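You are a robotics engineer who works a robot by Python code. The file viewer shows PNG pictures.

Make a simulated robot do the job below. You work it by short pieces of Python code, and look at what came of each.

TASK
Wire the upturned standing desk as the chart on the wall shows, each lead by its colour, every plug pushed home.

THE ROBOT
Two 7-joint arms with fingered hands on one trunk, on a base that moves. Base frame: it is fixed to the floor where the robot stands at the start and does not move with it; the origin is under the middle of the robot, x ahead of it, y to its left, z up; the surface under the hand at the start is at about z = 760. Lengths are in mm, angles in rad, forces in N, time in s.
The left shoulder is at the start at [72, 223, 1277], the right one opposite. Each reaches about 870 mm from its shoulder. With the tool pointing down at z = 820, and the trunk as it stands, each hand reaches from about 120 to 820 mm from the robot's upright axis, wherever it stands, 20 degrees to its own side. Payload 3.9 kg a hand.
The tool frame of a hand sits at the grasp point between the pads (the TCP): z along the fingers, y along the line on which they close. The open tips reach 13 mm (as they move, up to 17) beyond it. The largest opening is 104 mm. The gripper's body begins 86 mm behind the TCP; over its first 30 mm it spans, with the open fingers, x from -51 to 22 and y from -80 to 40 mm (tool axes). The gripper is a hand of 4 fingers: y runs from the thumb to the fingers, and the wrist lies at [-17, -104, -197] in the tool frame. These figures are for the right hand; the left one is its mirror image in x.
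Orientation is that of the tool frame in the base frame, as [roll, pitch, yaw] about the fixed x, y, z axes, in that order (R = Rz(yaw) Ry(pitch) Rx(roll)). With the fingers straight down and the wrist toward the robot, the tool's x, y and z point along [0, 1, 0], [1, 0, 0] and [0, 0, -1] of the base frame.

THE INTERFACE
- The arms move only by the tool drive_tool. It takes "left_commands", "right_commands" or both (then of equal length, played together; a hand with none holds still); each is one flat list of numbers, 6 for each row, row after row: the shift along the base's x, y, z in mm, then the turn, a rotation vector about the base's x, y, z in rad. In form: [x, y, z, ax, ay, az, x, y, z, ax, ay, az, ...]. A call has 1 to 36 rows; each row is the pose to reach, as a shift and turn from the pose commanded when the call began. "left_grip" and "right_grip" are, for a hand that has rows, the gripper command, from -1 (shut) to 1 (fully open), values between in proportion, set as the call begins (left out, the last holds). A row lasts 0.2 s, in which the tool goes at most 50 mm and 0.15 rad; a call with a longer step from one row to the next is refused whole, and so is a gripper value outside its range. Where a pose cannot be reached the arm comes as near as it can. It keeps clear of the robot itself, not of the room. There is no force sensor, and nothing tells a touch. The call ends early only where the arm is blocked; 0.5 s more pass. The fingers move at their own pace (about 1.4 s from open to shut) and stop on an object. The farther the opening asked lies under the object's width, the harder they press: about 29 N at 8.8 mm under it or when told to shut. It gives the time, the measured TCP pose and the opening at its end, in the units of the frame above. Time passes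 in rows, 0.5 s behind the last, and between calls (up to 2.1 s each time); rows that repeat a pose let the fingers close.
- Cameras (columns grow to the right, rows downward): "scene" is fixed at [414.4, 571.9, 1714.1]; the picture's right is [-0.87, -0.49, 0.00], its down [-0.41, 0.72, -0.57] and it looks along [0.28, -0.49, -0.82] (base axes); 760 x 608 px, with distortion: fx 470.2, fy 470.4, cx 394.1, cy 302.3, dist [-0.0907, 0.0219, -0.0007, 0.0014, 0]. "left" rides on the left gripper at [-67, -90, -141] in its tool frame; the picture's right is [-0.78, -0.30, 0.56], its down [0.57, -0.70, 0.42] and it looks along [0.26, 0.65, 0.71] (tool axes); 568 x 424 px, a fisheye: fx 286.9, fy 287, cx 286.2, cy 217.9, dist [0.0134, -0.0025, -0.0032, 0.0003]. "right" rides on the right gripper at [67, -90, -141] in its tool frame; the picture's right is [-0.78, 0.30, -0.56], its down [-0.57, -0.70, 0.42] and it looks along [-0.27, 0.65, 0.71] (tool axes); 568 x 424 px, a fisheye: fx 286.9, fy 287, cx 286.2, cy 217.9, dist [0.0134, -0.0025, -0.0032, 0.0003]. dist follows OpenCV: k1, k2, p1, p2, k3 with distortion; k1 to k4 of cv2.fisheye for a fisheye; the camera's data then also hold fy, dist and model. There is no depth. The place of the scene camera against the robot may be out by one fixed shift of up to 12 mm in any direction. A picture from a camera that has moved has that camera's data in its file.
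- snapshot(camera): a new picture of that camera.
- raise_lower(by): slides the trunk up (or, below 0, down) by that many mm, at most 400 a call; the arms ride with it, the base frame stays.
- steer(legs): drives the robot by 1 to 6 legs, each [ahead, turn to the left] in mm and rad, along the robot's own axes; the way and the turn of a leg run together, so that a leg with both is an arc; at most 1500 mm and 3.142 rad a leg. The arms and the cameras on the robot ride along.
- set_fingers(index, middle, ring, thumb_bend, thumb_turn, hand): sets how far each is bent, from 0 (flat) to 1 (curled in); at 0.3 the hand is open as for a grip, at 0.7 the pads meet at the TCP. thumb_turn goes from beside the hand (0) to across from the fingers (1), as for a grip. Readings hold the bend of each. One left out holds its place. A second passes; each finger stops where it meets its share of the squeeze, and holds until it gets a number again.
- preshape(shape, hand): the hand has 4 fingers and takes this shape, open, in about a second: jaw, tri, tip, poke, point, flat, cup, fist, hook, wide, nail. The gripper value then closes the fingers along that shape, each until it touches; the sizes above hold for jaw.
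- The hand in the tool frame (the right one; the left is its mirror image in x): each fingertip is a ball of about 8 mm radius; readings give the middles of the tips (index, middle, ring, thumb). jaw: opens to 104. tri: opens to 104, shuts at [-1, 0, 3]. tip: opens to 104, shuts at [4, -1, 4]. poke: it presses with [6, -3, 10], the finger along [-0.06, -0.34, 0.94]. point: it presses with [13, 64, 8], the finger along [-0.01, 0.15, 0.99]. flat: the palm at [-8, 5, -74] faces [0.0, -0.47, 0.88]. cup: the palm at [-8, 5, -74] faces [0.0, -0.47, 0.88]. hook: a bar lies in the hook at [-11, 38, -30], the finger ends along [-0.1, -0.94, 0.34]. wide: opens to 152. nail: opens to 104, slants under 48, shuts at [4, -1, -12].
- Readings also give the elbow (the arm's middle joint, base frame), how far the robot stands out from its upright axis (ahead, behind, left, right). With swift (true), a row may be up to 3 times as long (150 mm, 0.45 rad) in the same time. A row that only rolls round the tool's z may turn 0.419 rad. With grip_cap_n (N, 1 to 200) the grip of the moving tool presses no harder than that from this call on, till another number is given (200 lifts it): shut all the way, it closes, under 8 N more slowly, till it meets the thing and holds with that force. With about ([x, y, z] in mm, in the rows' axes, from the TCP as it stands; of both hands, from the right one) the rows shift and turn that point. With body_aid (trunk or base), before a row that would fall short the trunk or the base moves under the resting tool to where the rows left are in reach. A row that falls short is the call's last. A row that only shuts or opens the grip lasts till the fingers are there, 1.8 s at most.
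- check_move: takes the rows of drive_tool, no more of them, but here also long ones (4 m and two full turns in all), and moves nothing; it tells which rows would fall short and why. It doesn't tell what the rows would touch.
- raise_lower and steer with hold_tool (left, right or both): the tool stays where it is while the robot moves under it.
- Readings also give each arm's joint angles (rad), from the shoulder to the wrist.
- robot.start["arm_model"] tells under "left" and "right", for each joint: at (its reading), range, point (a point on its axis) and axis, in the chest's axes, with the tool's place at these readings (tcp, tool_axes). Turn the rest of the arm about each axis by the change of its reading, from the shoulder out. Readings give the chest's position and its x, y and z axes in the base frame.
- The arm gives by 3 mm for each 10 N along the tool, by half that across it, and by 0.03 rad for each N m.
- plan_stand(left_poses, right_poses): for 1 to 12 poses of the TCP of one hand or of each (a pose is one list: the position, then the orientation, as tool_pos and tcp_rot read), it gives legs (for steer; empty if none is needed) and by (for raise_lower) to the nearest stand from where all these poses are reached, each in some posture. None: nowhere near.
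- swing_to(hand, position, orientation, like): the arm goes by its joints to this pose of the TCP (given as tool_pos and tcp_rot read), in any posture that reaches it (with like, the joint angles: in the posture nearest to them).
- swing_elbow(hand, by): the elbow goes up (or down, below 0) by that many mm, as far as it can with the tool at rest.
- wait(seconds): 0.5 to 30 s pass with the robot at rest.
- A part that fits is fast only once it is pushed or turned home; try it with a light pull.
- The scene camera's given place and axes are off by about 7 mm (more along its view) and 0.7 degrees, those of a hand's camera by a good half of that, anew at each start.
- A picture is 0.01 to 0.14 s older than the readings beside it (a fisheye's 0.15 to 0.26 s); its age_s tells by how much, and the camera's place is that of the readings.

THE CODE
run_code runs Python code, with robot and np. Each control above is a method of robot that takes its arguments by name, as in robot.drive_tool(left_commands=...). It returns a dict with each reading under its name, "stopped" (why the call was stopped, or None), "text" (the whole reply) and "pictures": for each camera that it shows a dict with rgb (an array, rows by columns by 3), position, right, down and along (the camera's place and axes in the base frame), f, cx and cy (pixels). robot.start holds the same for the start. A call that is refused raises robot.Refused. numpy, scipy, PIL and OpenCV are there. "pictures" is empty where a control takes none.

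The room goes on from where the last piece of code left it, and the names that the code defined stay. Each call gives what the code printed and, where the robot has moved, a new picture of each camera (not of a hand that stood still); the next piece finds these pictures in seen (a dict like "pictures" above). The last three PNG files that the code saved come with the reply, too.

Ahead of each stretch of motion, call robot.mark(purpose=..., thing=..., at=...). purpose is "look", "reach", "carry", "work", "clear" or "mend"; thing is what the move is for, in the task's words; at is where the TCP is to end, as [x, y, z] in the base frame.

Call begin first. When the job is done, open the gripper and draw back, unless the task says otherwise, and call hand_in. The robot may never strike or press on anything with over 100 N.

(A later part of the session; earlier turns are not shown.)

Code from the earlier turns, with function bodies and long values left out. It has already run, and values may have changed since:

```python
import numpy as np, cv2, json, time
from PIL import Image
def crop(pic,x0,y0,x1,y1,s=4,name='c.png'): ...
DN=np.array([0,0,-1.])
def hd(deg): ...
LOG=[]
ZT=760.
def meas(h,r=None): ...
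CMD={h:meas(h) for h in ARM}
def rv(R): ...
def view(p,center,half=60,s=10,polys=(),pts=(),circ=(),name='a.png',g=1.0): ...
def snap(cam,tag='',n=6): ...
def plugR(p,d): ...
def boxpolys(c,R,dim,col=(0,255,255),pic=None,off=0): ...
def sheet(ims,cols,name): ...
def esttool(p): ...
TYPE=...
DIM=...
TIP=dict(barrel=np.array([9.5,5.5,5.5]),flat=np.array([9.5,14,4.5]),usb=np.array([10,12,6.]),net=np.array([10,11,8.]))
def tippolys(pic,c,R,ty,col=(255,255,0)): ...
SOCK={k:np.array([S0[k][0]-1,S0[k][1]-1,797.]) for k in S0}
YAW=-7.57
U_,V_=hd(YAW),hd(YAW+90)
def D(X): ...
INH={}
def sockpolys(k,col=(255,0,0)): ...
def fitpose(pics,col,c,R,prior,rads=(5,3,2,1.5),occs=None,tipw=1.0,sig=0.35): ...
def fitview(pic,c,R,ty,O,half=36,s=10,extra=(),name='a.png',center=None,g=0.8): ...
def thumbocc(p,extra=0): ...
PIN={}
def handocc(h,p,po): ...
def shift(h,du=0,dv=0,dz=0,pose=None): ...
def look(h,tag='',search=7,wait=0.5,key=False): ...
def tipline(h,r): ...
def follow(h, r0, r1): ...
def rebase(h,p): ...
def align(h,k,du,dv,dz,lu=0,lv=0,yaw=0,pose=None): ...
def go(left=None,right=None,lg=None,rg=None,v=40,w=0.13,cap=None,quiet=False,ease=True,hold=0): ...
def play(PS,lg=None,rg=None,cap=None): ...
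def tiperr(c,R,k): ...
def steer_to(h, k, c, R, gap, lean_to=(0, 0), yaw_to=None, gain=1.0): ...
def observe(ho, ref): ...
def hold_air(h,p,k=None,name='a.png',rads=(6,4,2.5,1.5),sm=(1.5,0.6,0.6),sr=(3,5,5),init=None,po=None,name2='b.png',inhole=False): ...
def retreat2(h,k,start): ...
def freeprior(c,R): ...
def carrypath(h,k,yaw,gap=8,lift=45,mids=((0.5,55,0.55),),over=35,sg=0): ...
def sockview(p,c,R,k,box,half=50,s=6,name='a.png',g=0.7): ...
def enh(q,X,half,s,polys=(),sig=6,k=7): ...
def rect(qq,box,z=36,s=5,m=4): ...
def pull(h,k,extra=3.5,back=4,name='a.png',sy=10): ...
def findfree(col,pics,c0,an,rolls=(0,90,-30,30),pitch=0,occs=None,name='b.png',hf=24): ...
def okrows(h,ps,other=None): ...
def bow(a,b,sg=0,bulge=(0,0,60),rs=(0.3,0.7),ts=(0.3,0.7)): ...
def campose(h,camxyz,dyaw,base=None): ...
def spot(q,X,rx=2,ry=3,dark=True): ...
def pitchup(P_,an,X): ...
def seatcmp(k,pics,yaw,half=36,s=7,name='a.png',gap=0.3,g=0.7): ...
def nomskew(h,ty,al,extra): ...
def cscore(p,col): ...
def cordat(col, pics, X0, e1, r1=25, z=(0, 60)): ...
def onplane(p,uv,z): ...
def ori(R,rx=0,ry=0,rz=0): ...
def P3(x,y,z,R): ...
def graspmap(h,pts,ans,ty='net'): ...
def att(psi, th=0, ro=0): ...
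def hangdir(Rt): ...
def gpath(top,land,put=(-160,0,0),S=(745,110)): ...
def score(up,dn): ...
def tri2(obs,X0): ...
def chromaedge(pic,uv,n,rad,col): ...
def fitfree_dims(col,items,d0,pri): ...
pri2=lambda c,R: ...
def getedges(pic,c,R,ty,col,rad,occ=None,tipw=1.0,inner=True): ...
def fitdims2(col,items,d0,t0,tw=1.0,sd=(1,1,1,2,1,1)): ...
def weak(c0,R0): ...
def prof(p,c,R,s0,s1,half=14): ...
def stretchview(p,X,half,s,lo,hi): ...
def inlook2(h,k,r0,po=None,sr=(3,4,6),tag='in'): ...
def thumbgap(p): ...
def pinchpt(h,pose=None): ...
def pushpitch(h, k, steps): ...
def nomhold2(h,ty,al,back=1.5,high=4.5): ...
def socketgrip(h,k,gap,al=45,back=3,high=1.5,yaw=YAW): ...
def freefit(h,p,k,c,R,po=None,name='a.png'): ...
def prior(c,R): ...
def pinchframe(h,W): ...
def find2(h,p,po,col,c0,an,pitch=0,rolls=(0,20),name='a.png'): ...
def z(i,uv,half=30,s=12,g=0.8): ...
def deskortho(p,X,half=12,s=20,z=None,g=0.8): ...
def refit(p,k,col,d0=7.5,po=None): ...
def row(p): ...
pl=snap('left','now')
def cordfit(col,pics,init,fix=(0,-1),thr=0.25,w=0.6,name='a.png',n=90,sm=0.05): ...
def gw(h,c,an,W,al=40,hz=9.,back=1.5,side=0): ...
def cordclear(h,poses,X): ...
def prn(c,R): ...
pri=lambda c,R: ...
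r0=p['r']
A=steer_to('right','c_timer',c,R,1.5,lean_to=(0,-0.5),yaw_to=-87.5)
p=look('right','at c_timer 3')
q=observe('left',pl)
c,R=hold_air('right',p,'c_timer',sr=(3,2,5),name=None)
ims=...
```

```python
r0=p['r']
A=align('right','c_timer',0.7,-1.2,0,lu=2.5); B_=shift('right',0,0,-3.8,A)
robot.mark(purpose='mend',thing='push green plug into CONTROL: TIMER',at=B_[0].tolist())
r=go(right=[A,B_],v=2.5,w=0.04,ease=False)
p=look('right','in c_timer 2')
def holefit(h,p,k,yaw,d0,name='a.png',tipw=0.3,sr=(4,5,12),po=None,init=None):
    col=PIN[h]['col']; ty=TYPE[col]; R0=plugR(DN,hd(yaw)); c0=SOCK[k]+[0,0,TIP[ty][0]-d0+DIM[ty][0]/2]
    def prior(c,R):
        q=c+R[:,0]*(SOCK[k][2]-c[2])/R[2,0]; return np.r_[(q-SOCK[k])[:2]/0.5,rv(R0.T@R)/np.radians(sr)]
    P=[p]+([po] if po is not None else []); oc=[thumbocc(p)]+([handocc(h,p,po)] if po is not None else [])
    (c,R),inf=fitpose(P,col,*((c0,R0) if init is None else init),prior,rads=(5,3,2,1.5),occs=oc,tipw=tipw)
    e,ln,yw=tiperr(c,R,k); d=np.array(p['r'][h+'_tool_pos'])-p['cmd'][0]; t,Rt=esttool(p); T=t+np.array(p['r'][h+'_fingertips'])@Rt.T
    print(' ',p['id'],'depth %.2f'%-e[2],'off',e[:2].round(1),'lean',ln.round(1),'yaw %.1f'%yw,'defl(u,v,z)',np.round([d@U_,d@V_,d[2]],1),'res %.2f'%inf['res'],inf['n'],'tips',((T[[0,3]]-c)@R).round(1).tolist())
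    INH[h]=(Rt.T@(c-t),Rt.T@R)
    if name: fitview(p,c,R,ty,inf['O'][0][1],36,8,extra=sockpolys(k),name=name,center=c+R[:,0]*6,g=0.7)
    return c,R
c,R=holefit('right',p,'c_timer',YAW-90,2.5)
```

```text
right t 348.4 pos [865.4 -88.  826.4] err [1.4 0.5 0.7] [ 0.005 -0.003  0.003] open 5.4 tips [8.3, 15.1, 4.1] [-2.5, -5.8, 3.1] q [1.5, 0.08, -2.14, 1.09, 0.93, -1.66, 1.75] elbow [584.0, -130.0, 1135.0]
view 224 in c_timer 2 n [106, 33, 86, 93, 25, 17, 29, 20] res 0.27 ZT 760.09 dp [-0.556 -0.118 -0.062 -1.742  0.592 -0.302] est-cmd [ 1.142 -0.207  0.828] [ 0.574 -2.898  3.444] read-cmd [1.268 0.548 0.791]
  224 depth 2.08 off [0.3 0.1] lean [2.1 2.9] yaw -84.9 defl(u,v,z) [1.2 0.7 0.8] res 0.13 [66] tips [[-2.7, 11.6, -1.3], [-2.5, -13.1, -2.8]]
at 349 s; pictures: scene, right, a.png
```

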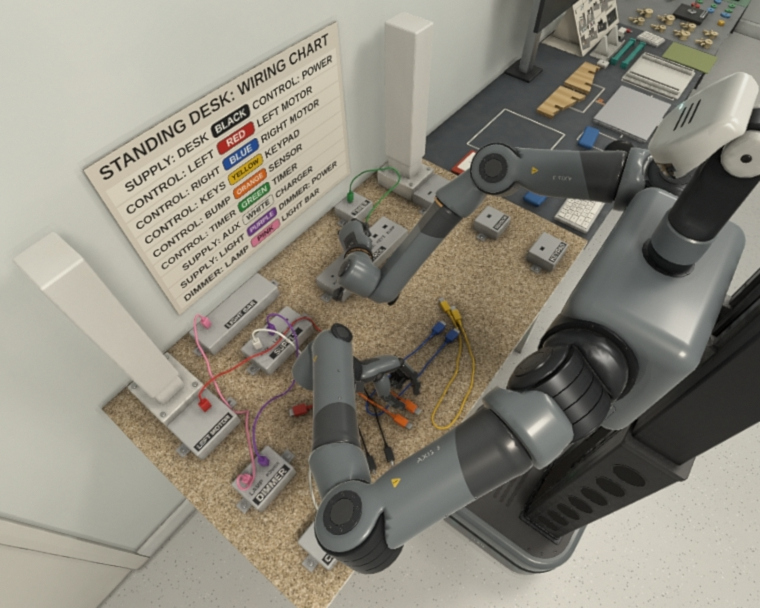

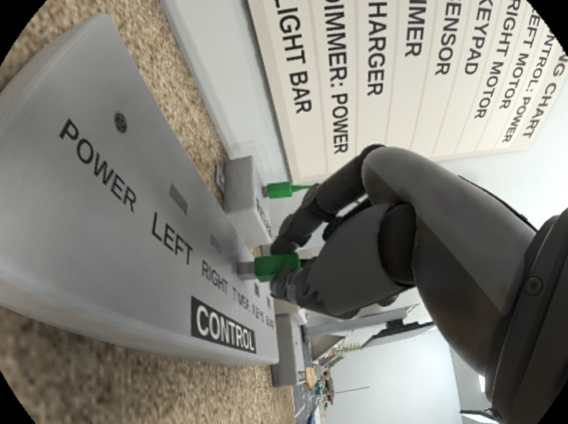

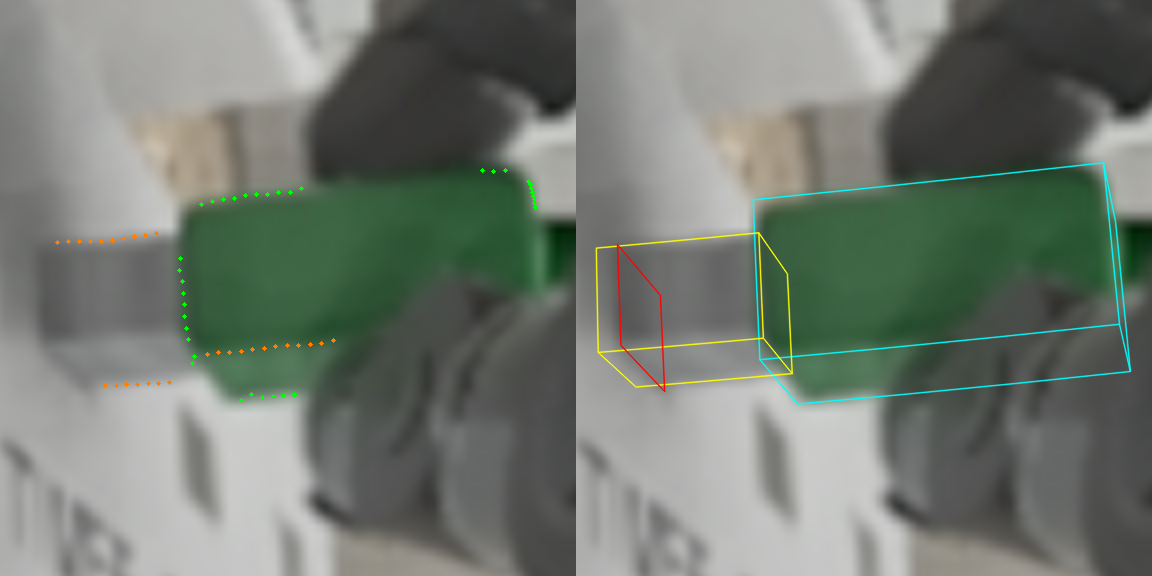

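```python
r=go(right=[shift('right',0,0,-4)],v=4,ease=False,quiet=True); p=look('right','in c_timer 2'); c,R=holefit('right',p,'c_timer',YAW-90,5.5,name='a.png')
d=meas('right')[0]-CMD['right'][0]
if d[2]<4:
    r=go(right=[shift('right',0,0,-4)],v=4,ease=False,quiet=True); p=look('right','in c_timer 2'); c,R=holefit('right',p,'c_timer',YAW-90,7.5,name='b.png')
```

```text
view 225 in c_timer 2 n [99, 30, 82, 86, 25, 15, 29, 20] res 0.25 ZT 760.08 dp [-1.106  0.018  0.59  -1.067  0.02   1.136] est-cmd [ 1.542 -0.11   1.862] [-0.347 -5.644  3.406] read-cmd [ 1.568 -0.052  1.491]
  225 depth 4.03 off [0.2 0.1] lean [-0.1  2.4] yaw -84.1 defl(u,v,z) [1.6 0.2 1.5] res 0.13 [59] tips [[-2.3, 10.7, -1.0], [-2.4, -12.0, -1.8]]
view 226 in c_timer 2 n [97, 27, 79, 84, 25, 15, 29, 21] res 0.25 ZT 760.08 dp [-0.387 -0.114 -0.799  0.241  0.809  0.609] est-cmd [1.816 0.454 3.175] [-1.559 -8.71   3.228] read-cmd [1.468 0.148 4.791]
  226 depth 6.37 off [0.1 0.1] lean [-1.1  1.7] yaw -83.9 defl(u,v,z) [1.4 0.3 4.8] res 0.16 [52] tips [[-2.2, 10.6, -1.2], [-2.8, -11.1, -2.6]]
at 351 s; pictures: scene, right, a.png, b.png
```

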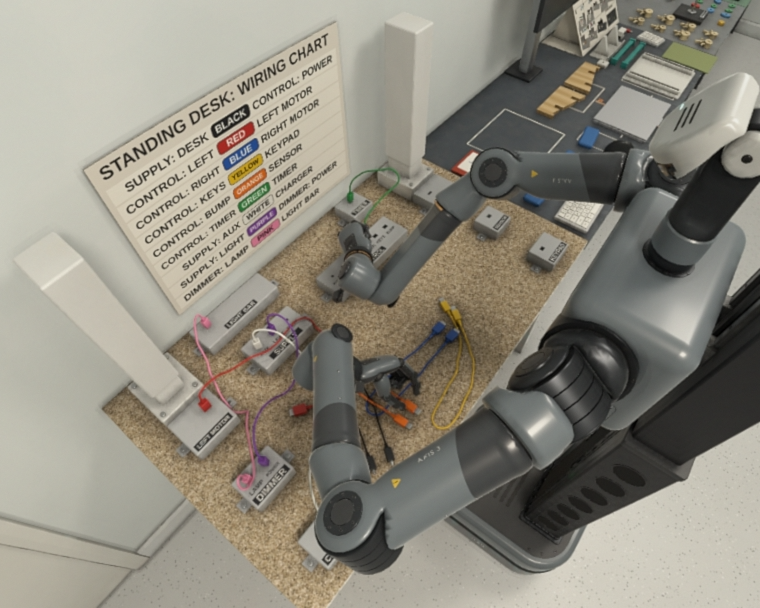

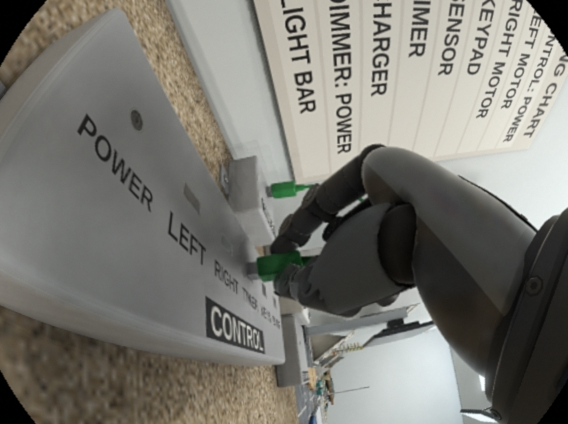

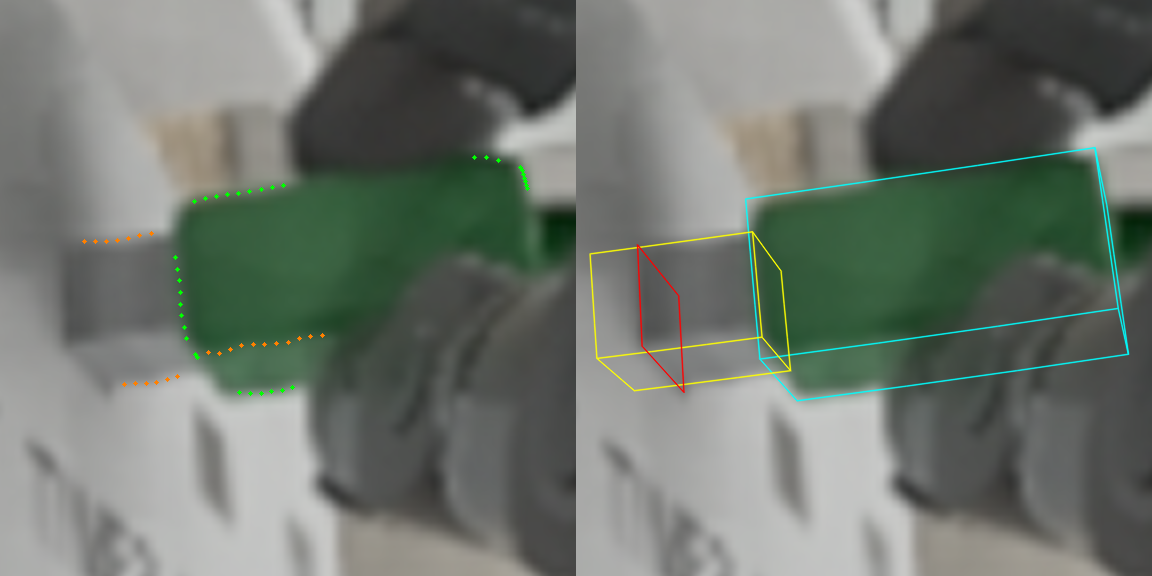

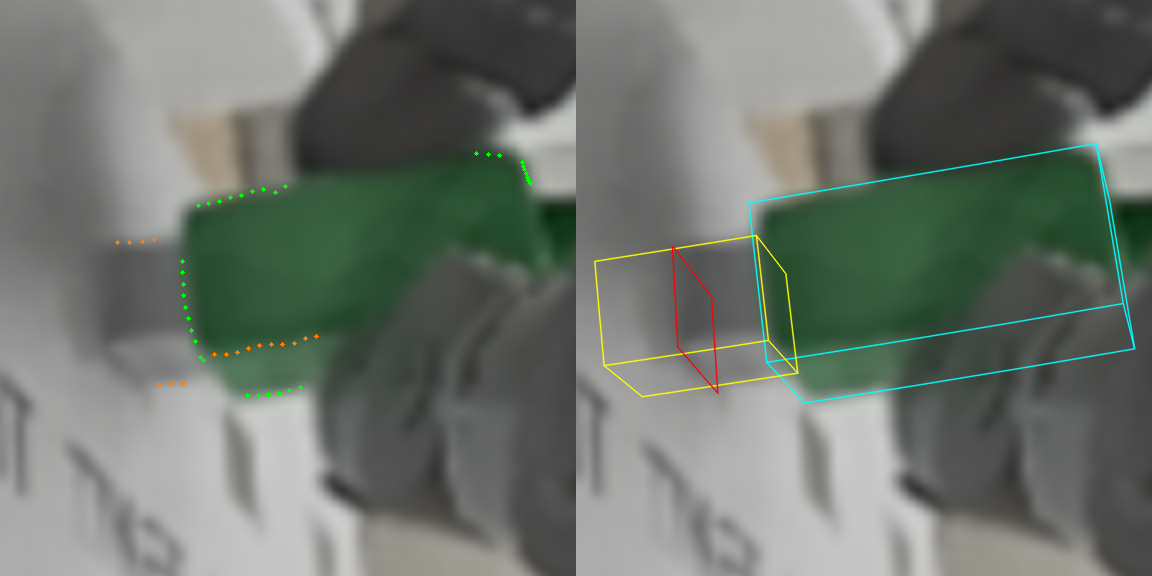

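```python
h='right'
A=shift(h,0,-1.2,-5)
r=go(right=[A],v=5,ease=False,quiet=True); p=look('right','in c_timer 2'); c,R=holefit('right',p,'c_timer',YAW-90,7.5,name='a.png')
print(r['right_opening'],r['right_fingertips'][0],r['right_fingertips'][3],thumbgap(p))
```

```text
view 227 in c_timer 2 n [86, 26, 71, 72, 25, 16, 29, 21] res 0.26 ZT 760.09 dp [-0.104 -0.069 -0.545 -0.349  0.719 -0.035] est-cmd [1.914 0.896 5.875] [ -3.563 -12.991   3.381] read-cmd [1.826 0.638 6.591]
  227 depth 7.91 off [0.1 0.3] lean [-0.9  2.2] yaw -85.1 defl(u,v,z) [1.7 0.9 6.6] res 0.26 [50] tips [[-1.4, 11.2, -0.5], [-2.1, -11.0, -1.6]]
5.2 [8.1, 14.9, 4.0] [-2.7, -3.9, 2.4] 14.2
at 352 s; pictures: scene, a.png
```

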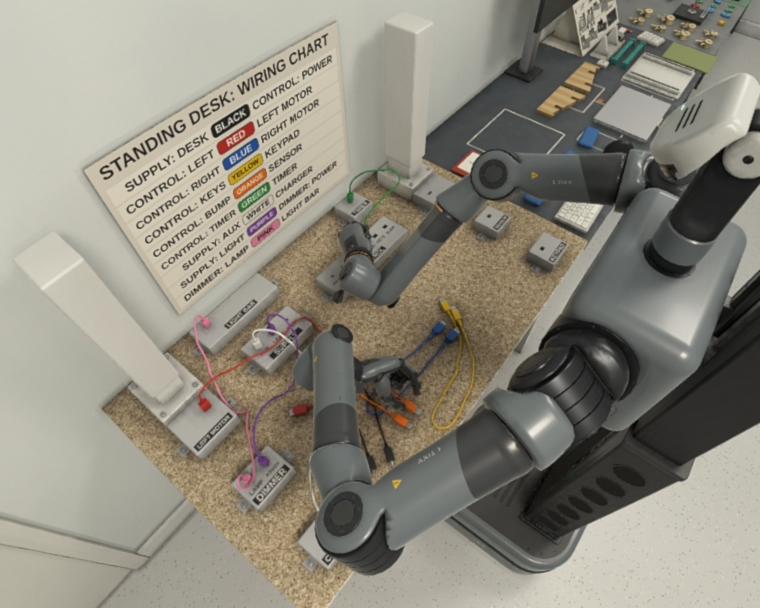

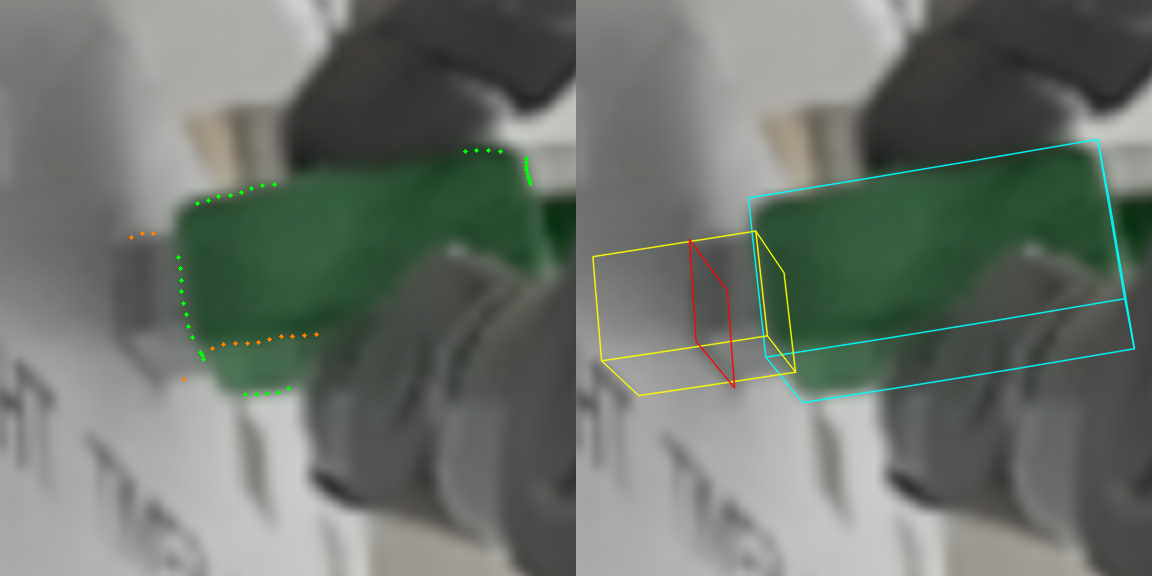

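```python
A=shift(h,0.3,-1.0,-4)
circ=[shift(h,1.8*np.cos(a_),1.8*np.sin(a_),0,A) for a_ in np.arange(0,2*np.pi,np.pi/3)]
r=play({h:[shift(h,0.15,-0.5,-2),A]+circ+[A]}); p=look('right','in c_timer 2'); c,R=holefit('right',p,'c_timer',YAW-90,8.5,name='a.png')
print(thumbgap(p))
```

```text
BAD None
right t 354.5 pos [865.6 -88.8 815.5] err [1.6 2.  6.8] [-0.003 -0.012  0.001] open 5.2 tips [8.8, 14.3, 4.0] [-2.7, -3.9, 2.4] q [1.42, 0.05, -2.12, 1.0, 0.86, -1.66, 1.73] elbow [580.0, -129.0, 1116.0]
view 228 in c_timer 2 n [74, 21, 60, 61, 24, 17, 30, 21] res 0.25 ZT 760.09 dp [ 0.026  0.066  0.286 -1.317  0.206 -0.22 ] est-cmd [1.2   2.022 6.357] [ -5.567 -11.956   1.367] read-cmd [1.56  1.868 6.791]
  228 depth 10.97 off [0.1 0.3] lean [0.6 2.5] yaw -85.0 defl(u,v,z) [1.3 2.1 6.8] res 0.20 [44] tips [[-0.0, 10.6, -1.3], [-2.0, -10.9, -1.7]]
10.7
at 355 s; pictures: scene, right, a.png
```

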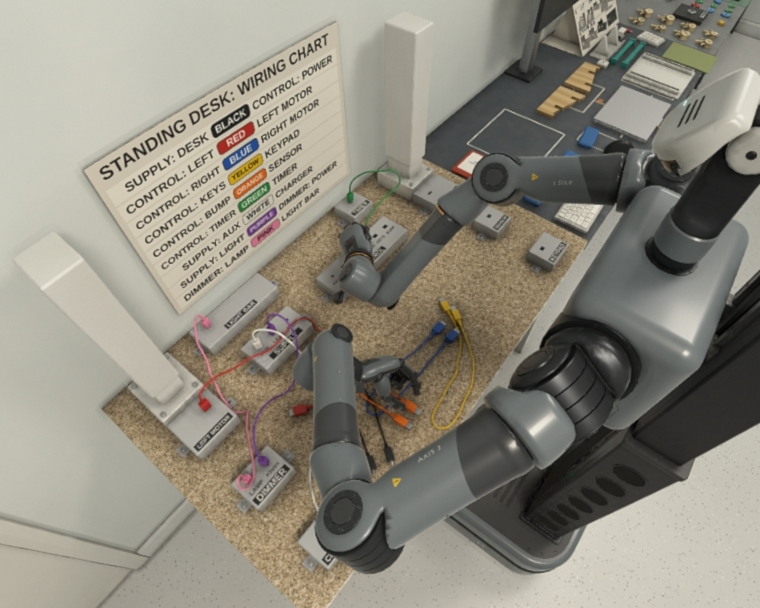

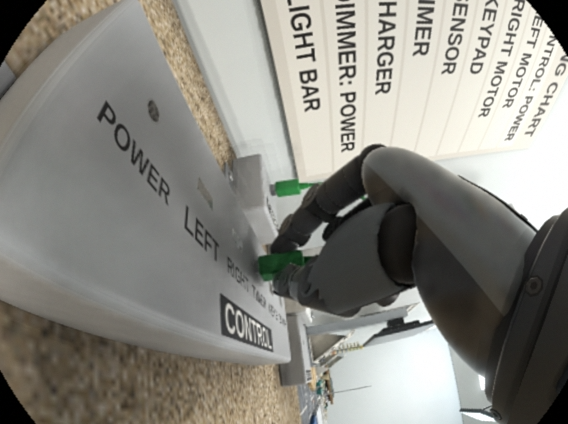

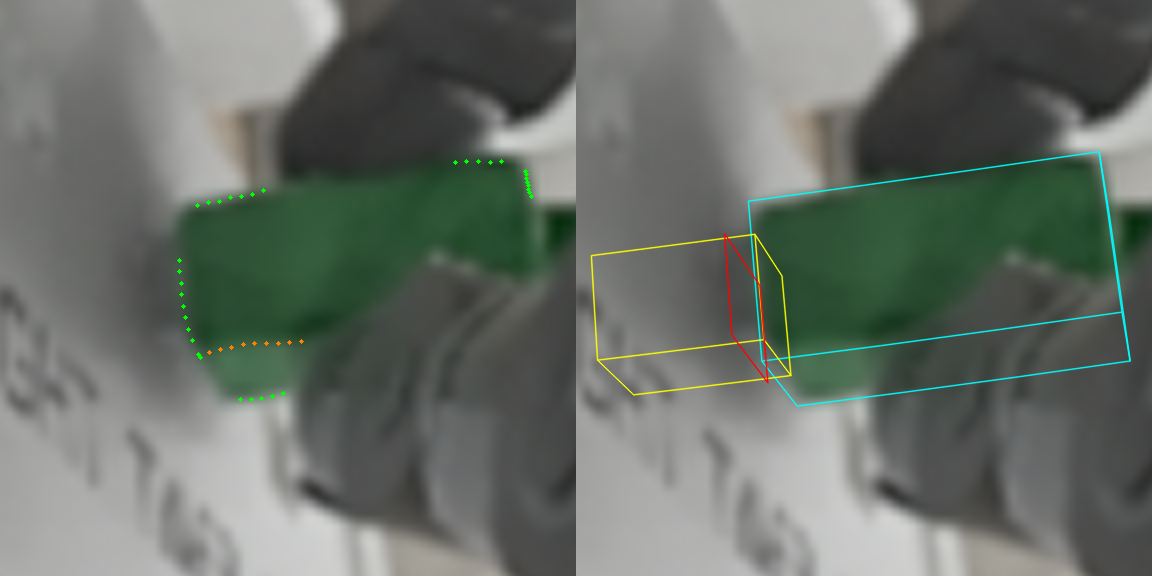

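```python
def rock(h,dz,rad=1.8,du=0,dv=0,turns=1,n=6):
    A=shift(h,du,dv,-dz)
    return [shift(h,du/2,dv/2,-dz/2),A]+[shift(h,rad*np.cos(a_),rad*np.sin(a_),0,A) for a_ in np.arange(0,2*np.pi*turns-0.01,2*np.pi/n)]+[A]
r=play({h:rock(h,3.5)}); p=look('right','in c_timer 2'); c,R=holefit('right',p,'c_timer',YAW-90,12,name='a.png')
print(thumbgap(p))
```

```text
BAD None
right t 357.1 pos [866.6 -87.6 812.2] err [2.6 3.2 7. ] [-0.007 -0.013  0.002] open 7.4 tips [8.8, 14.3, 4.0] [-2.4, -4.9, 2.0] q [1.41, 0.05, -2.12, 0.99, 0.85, -1.66, 1.73] elbow [576.0, -128.0, 1114.0]
view 229 in c_timer 2 n [66, 18, 54, 53, 26, 17, 31, 24] res 0.23 ZT 760.09 dp [-0.565 -0.051 -0.379  0.446  0.291 -0.628] est-cmd [1.331 2.451 7.44 ] [ -7.149 -13.114   2.904] read-cmd [2.46  3.168 7.091]
  229 depth 12.94 off [ 0.3 -0.6] lean [ 1.2 -1.5] yaw -84.1 defl(u,v,z) [2.  3.5 7.1] res 0.19 [45] tips [[0.4, 10.8, -0.7], [-1.4, -11.4, -2.1]]
8.2
at 358 s; pictures: scene, a.png
```

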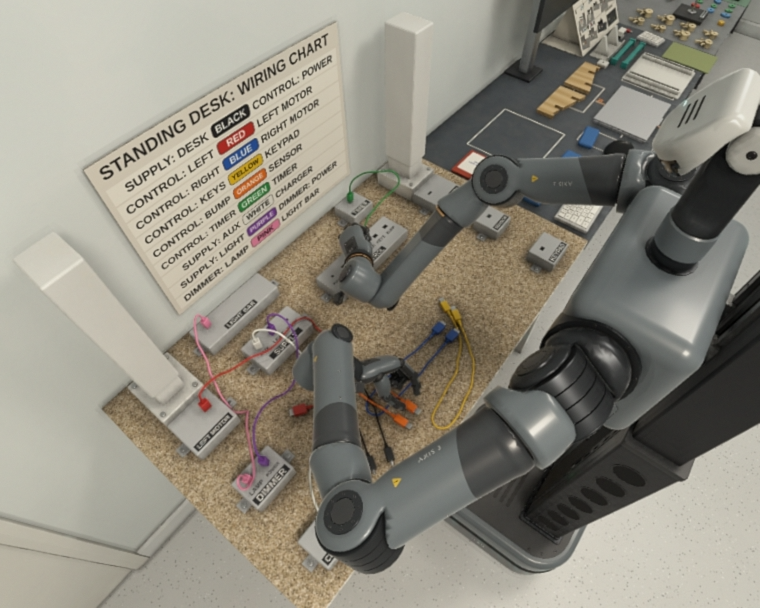

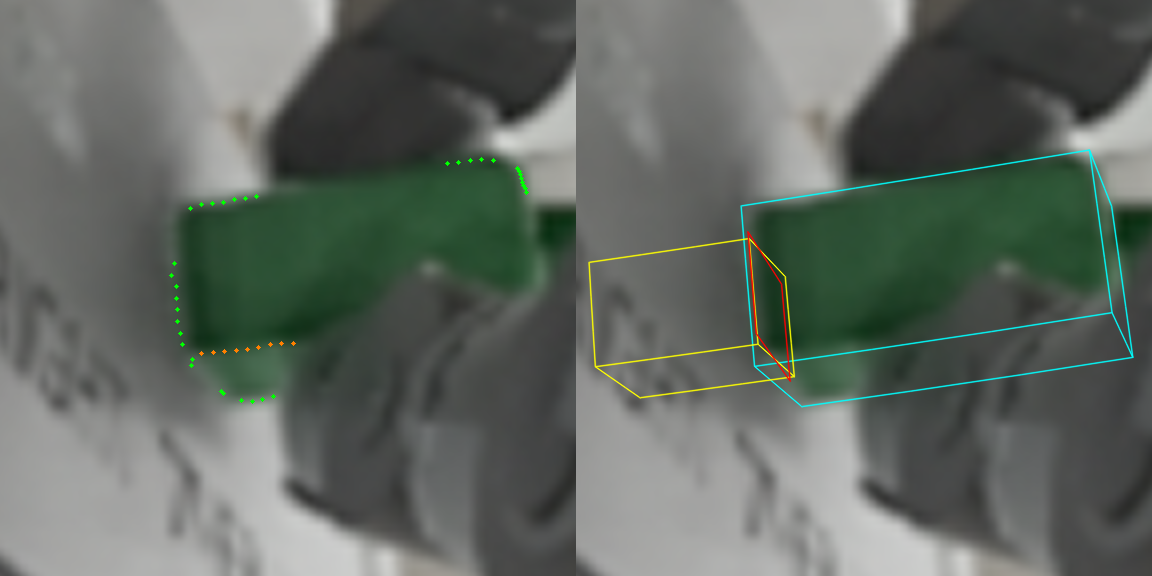

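```python
r=play({h:rock(h,2.5,rad=1.3,n=4)}); p=look('right','in c_timer 2'); c,R=holefit('right',p,'c_timer',YAW-90,13,name='a.png')
d=meas(h)[0]-CMD[h][0]; print(d)
A=(meas(h)[0]-np.array([1.0,0.7,0.2])+[0,0,2.2],CMD[h][1])
robot.mark(purpose='work',thing='light pull on green plug',at=A[0].tolist())
r=go(right=[A],v=6,ease=False); p=look('right','pull c_timer 2'); c,R=holefit('right',p,'c_timer',YAW-90,13,name='b.png')
```

```text
BAD None
right t 359.0 pos [865.2 -88.3 812.5] err [1.2 2.5 9.8] [-0.008 -0.016  0.003] open 7.5 tips [8.8, 14.3, 4.0] [-2.4, -4.9, 2.0] q [1.4, 0.04, -2.12, 0.98, 0.85, -1.66, 1.73] elbow [576.0, -126.0, 1113.0]
view 230 in c_timer 2 n [66, 15, 53, 50, 26, 17, 30, 24] res 0.26 ZT 760.09 dp [-0.084 -0.424  0.041 -0.583 -0.091  0.918] est-cmd [1.442 2.509 9.066] [ -8.927 -16.674   2.448] read-cmd [1.16  2.468 9.791]
  230 depth 12.88 off [ 0.4 -0.5] lean [ 1.3 -1.4] yaw -84.6 defl(u,v,z) [0.8 2.6 9.8] res 0.14 [44] tips [[1.3, 10.8, -0.7], [-0.4, -11.4, -2.0]]
[1.16  2.468 9.791]
right t 360.3 pos [867.1 -89.1 814.7] err [ 2.9 -0.1  0.2] [ 0.    -0.001 -0.   ] open 7.7 tips [8.8, 14.3, 4.0] [-0.9, -5.9, 3.4] q [1.41, 0.06, -2.1, 1.01, 0.85, -1.67, 1.72] elbow [576.0, -130.0, 1120.0]
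view 231 pull c_timer 2 n [76, 22, 64, 62, 25, 17, 31, 22] res 0.25 ZT 760.08 dp [-1.415 -0.077 -0.421 -1.084  1.649  0.497] est-cmd [ 1.44   0.183 -0.179] [-2.002  0.853  1.904] read-cmd [ 2.9 -0.1  0.3]
  231 depth 12.58 off [ 0.3 -0.8] lean [ 2.1 -2.8] yaw -85.3 defl(u,v,z) [2.9 0.3 0.3] res 0.25 [44] tips [[-1.0, 11.1, 1.3], [-0.7, -11.0, -1.1]]
at 361 s; pictures: scene, a.png, b.png
```

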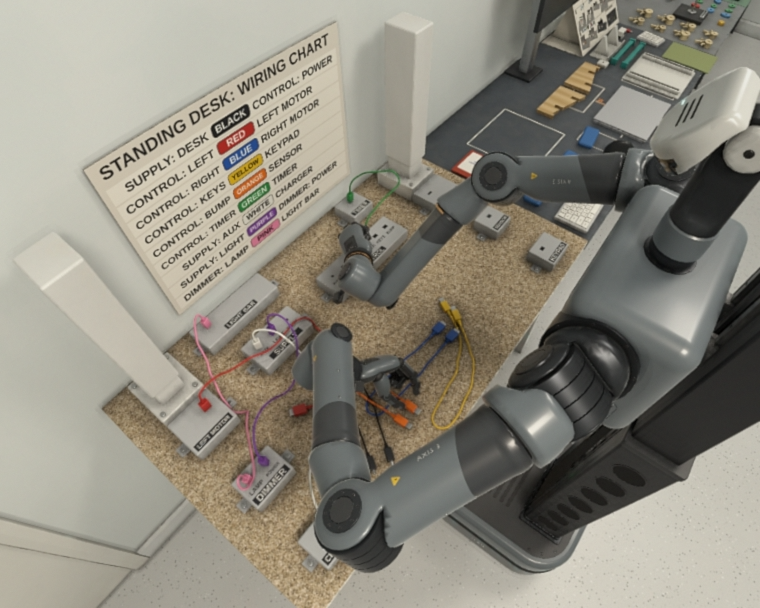

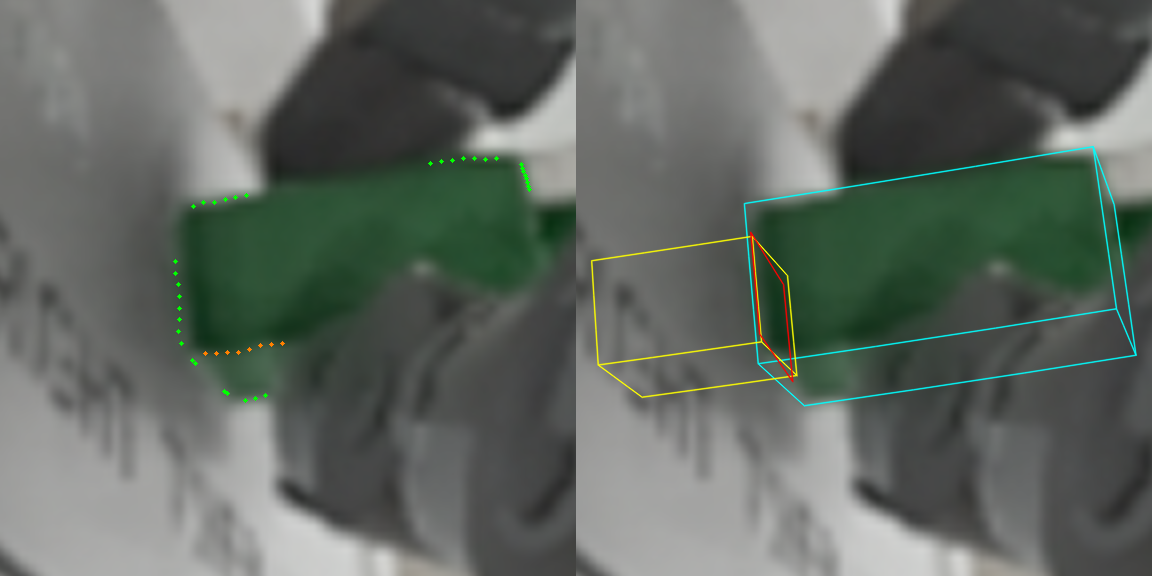

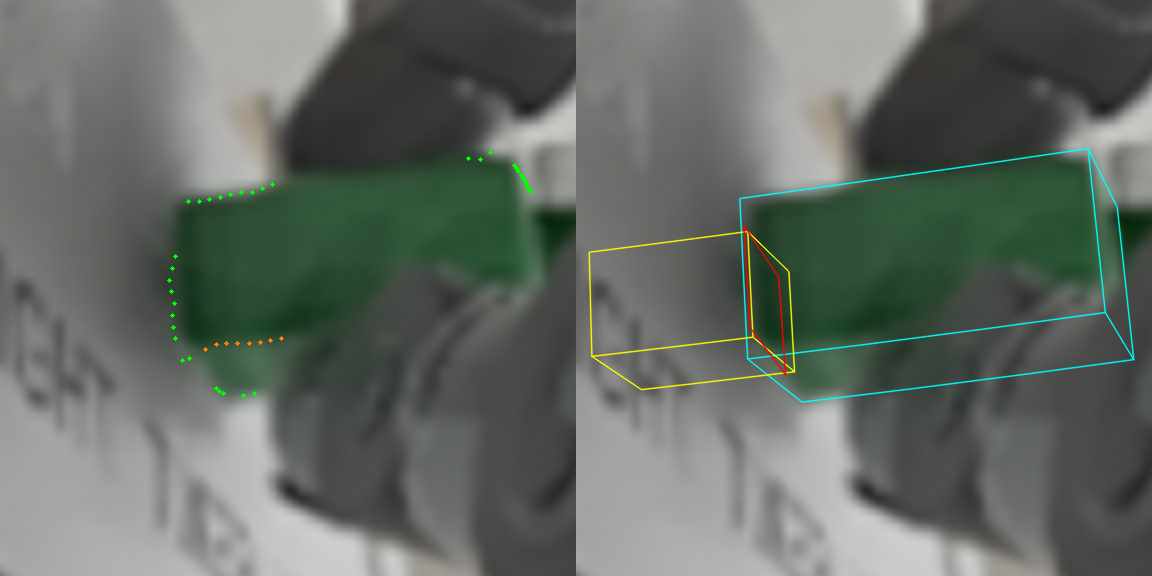

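```python
ps=snap('scene','now'); crop(ps,320,150,440,290,8,'a.png'); Image.fromarray(p['rgb']).resize((1136,848),Image.LANCZOS).save('b.png')
```

```text
at 361 s; pictures: a.png, b.png
```

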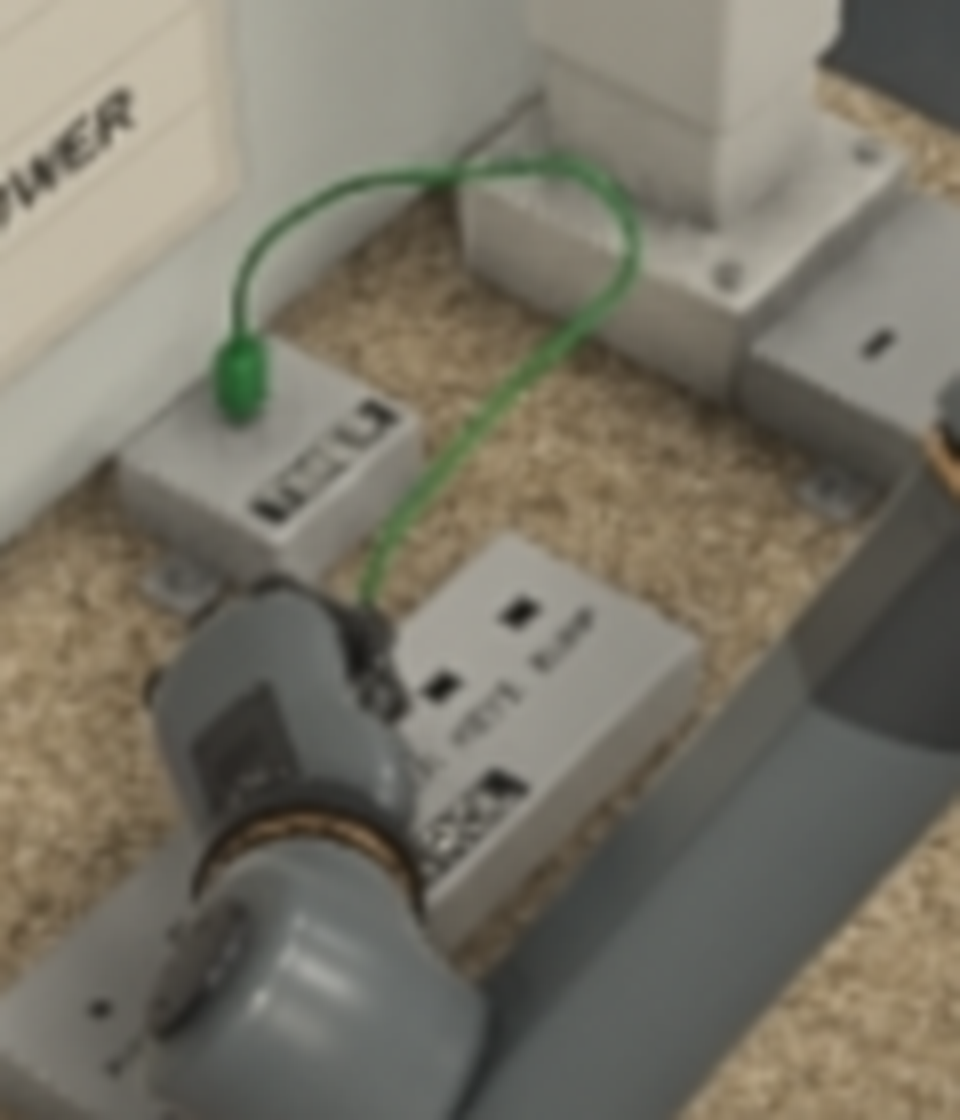

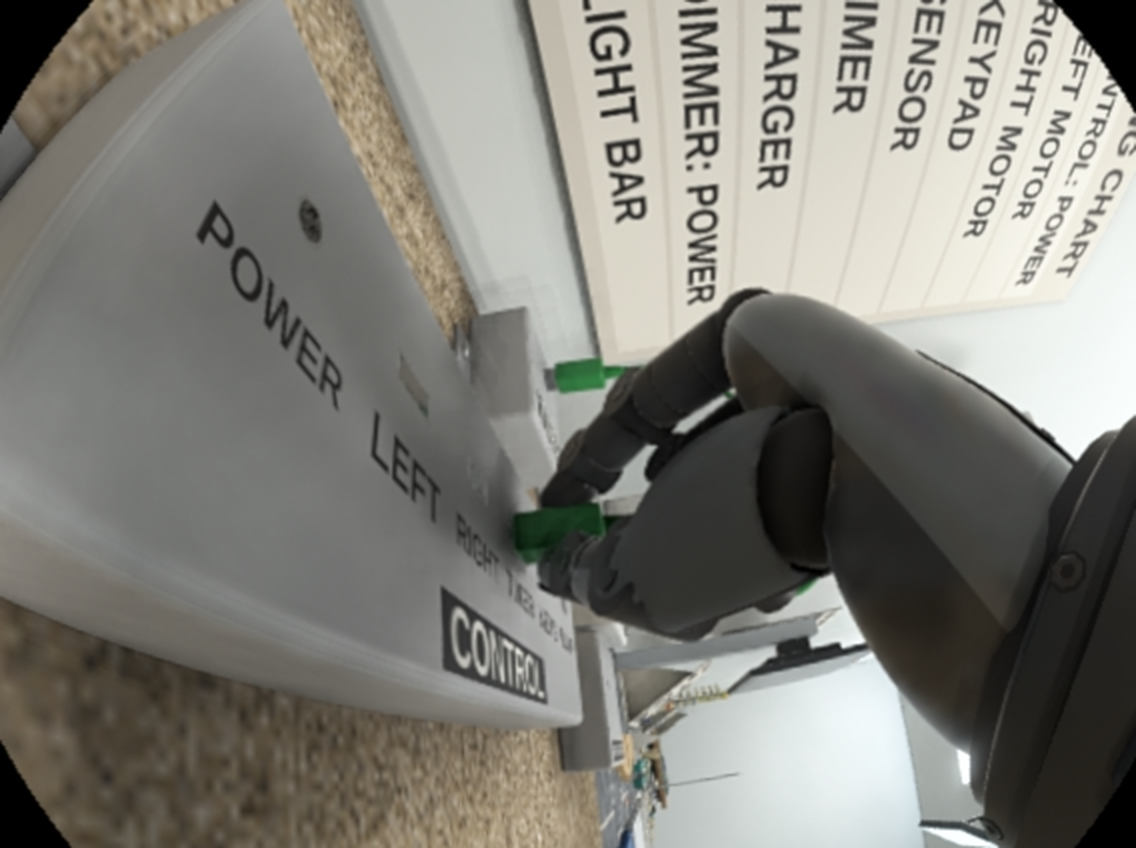

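```python
def gapfit(p,k,col,yaw=None,show=True):
    ty=TYPE[col] if col!='green' else 'net'; h=p['cam']; sv=TYPE[col]; TYPE[col]=ty
    z=p['cmd'][1][:,2]; yws=[YAW] if ty!='barrel' else [np.degrees(np.arctan2(z[1],z[0]))+a for a in (-25,-10,5,20)] if yaw is None else [yaw]
    out=[]
    for yw in yws:
        R0=plugR(DN,hd(yw)); c0=SOCK[k]+[0,0,0.7+DIM[ty][0]/2]
        def prior(c,R):
            q=c+R[:,0]*(SOCK[k][2]-c[2])/R[2,0]; return np.r_[(q-SOCK[k])[:2]/0.4,rv(R0.T@R)/np.radians([12,4,8])]
        (c,R),inf=fitpose([p],col,c0,R0,prior,rads=(5,3,2,1.5),occs=[thumbocc(p)],tipw=0); out.append((inf['res']/np.sqrt(inf['n'][0]+1)/np.sqrt(inf['n'][0]+1),c,R,inf))
    _,c,R,inf=min(out,key=lambda t:t[0]); TYPE[col]=sv
    d=np.array(p['r'][h+'_tool_pos'])-p['cmd'][0]
    print(p['id'],k,'gap %.2f'%(c[2]-DIM[ty][0]/2-SOCK[k][2]),'sockh %.1f'%(SOCK[k][2]-ZT),'lean',np.degrees([R[:,0]@U_,R[:,0]@V_]).round(1),'res %.2f'%inf['res'],inf['n'],'defl z %.1f'%d[2],'cam h %.0f'%(p['position'][2]-ZT-36))
    im=view(p,SOCK[k]+[0,0,6],24,9,name=None,g=0.6)[0]; cv2.putText(im,'%d %s'%(p['id'],k),(5,20),0,0.6,(255,255,0),2)
    return im
ims=[gapfit(LOG[i],k,col) for i,k,col in [(29,'d_lamp','pink'),(31,'d_lamp','pink'),(44,'lightbar','pink'),(45,'lightbar','pink'),(71,'lmotor','red'),(72,'lmotor','red'),(97,'s_light','purple'),(98,'s_light','purple'),(108,'s_aux','white'),(110,'s_aux','white'),(122,'charger','white'),(123,'charger','white'),(140,'d_power','purple'),(141,'d_power','purple')]]
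for i in (228,231):
    im=view(LOG[i],SOCK['c_timer']+[0,0,6],24,9,name=None,g=0.6)[0]; cv2.putText(im,'%d'%i,(5,20),0,0.6,(255,255,0),2); ims.append(im)
sheet(ims,4,'b.png')
```

```text
29 d_lamp gap -0.57 sockh 36.8 lean [ 3.7 -1.5] res 0.07 [40] defl z 4.5 cam h 15
31 d_lamp gap -0.25 sockh 36.8 lean [ 5.1 -4. ] res 0.13 [39] defl z -1.0 cam h 18
44 lightbar gap 0.68 sockh 36.0 lean [ 7.5 -5. ] res 0.08 [25] defl z 7.8 cam h 12
45 lightbar gap 2.27 sockh 36.0 lean [-0.2 -4.5] res 0.05 [24] defl z 0.2 cam h 16
71 lmotor gap 1.82 sockh 36.1 lean [ 0.2 -1.4] res 0.07 [34] defl z 1.0 cam h 27
72 lmotor gap 1.79 sockh 36.1 lean [ 0.2 -1.2] res 0.08 [35] defl z -0.9 cam h 28
97 s_light gap 0.43 sockh 36.1 lean [-0.  -4.2] res 0.09 [27] defl z 7.7 cam h 14
98 s_light gap 0.65 sockh 36.1 lean [ 0.8 -2.1] res 0.06 [28] defl z -1.8 cam h 24
108 s_aux gap -0.36 sockh 36.0 lean [1.7 0.7] res 0.25 [20] defl z 8.0 cam h 9
110 s_aux gap 0.19 sockh 36.0 lean [5.3 6. ] res 0.13 [15] defl z -0.7 cam h 16
122 charger gap 0.08 sockh 36.0 lean [-2.4 -4. ] res 0.34 [20] defl z 8.0 cam h -4
123 charger gap 0.35 sockh 36.0 lean [ 3.2 -1.1] res 0.26 [35] defl z 1.1 cam h 5
140 d_power gap 0.70 sockh 36.1 lean [-5.1  2.2] res 0.07 [5] defl z 8.7 cam h 33
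141 d_power gap 1.10 sockh 36.1 lean [-4.6  3.6] res 0.12 [13] defl z -2.6 cam h 39
at 361 s; pictures: b.png
```

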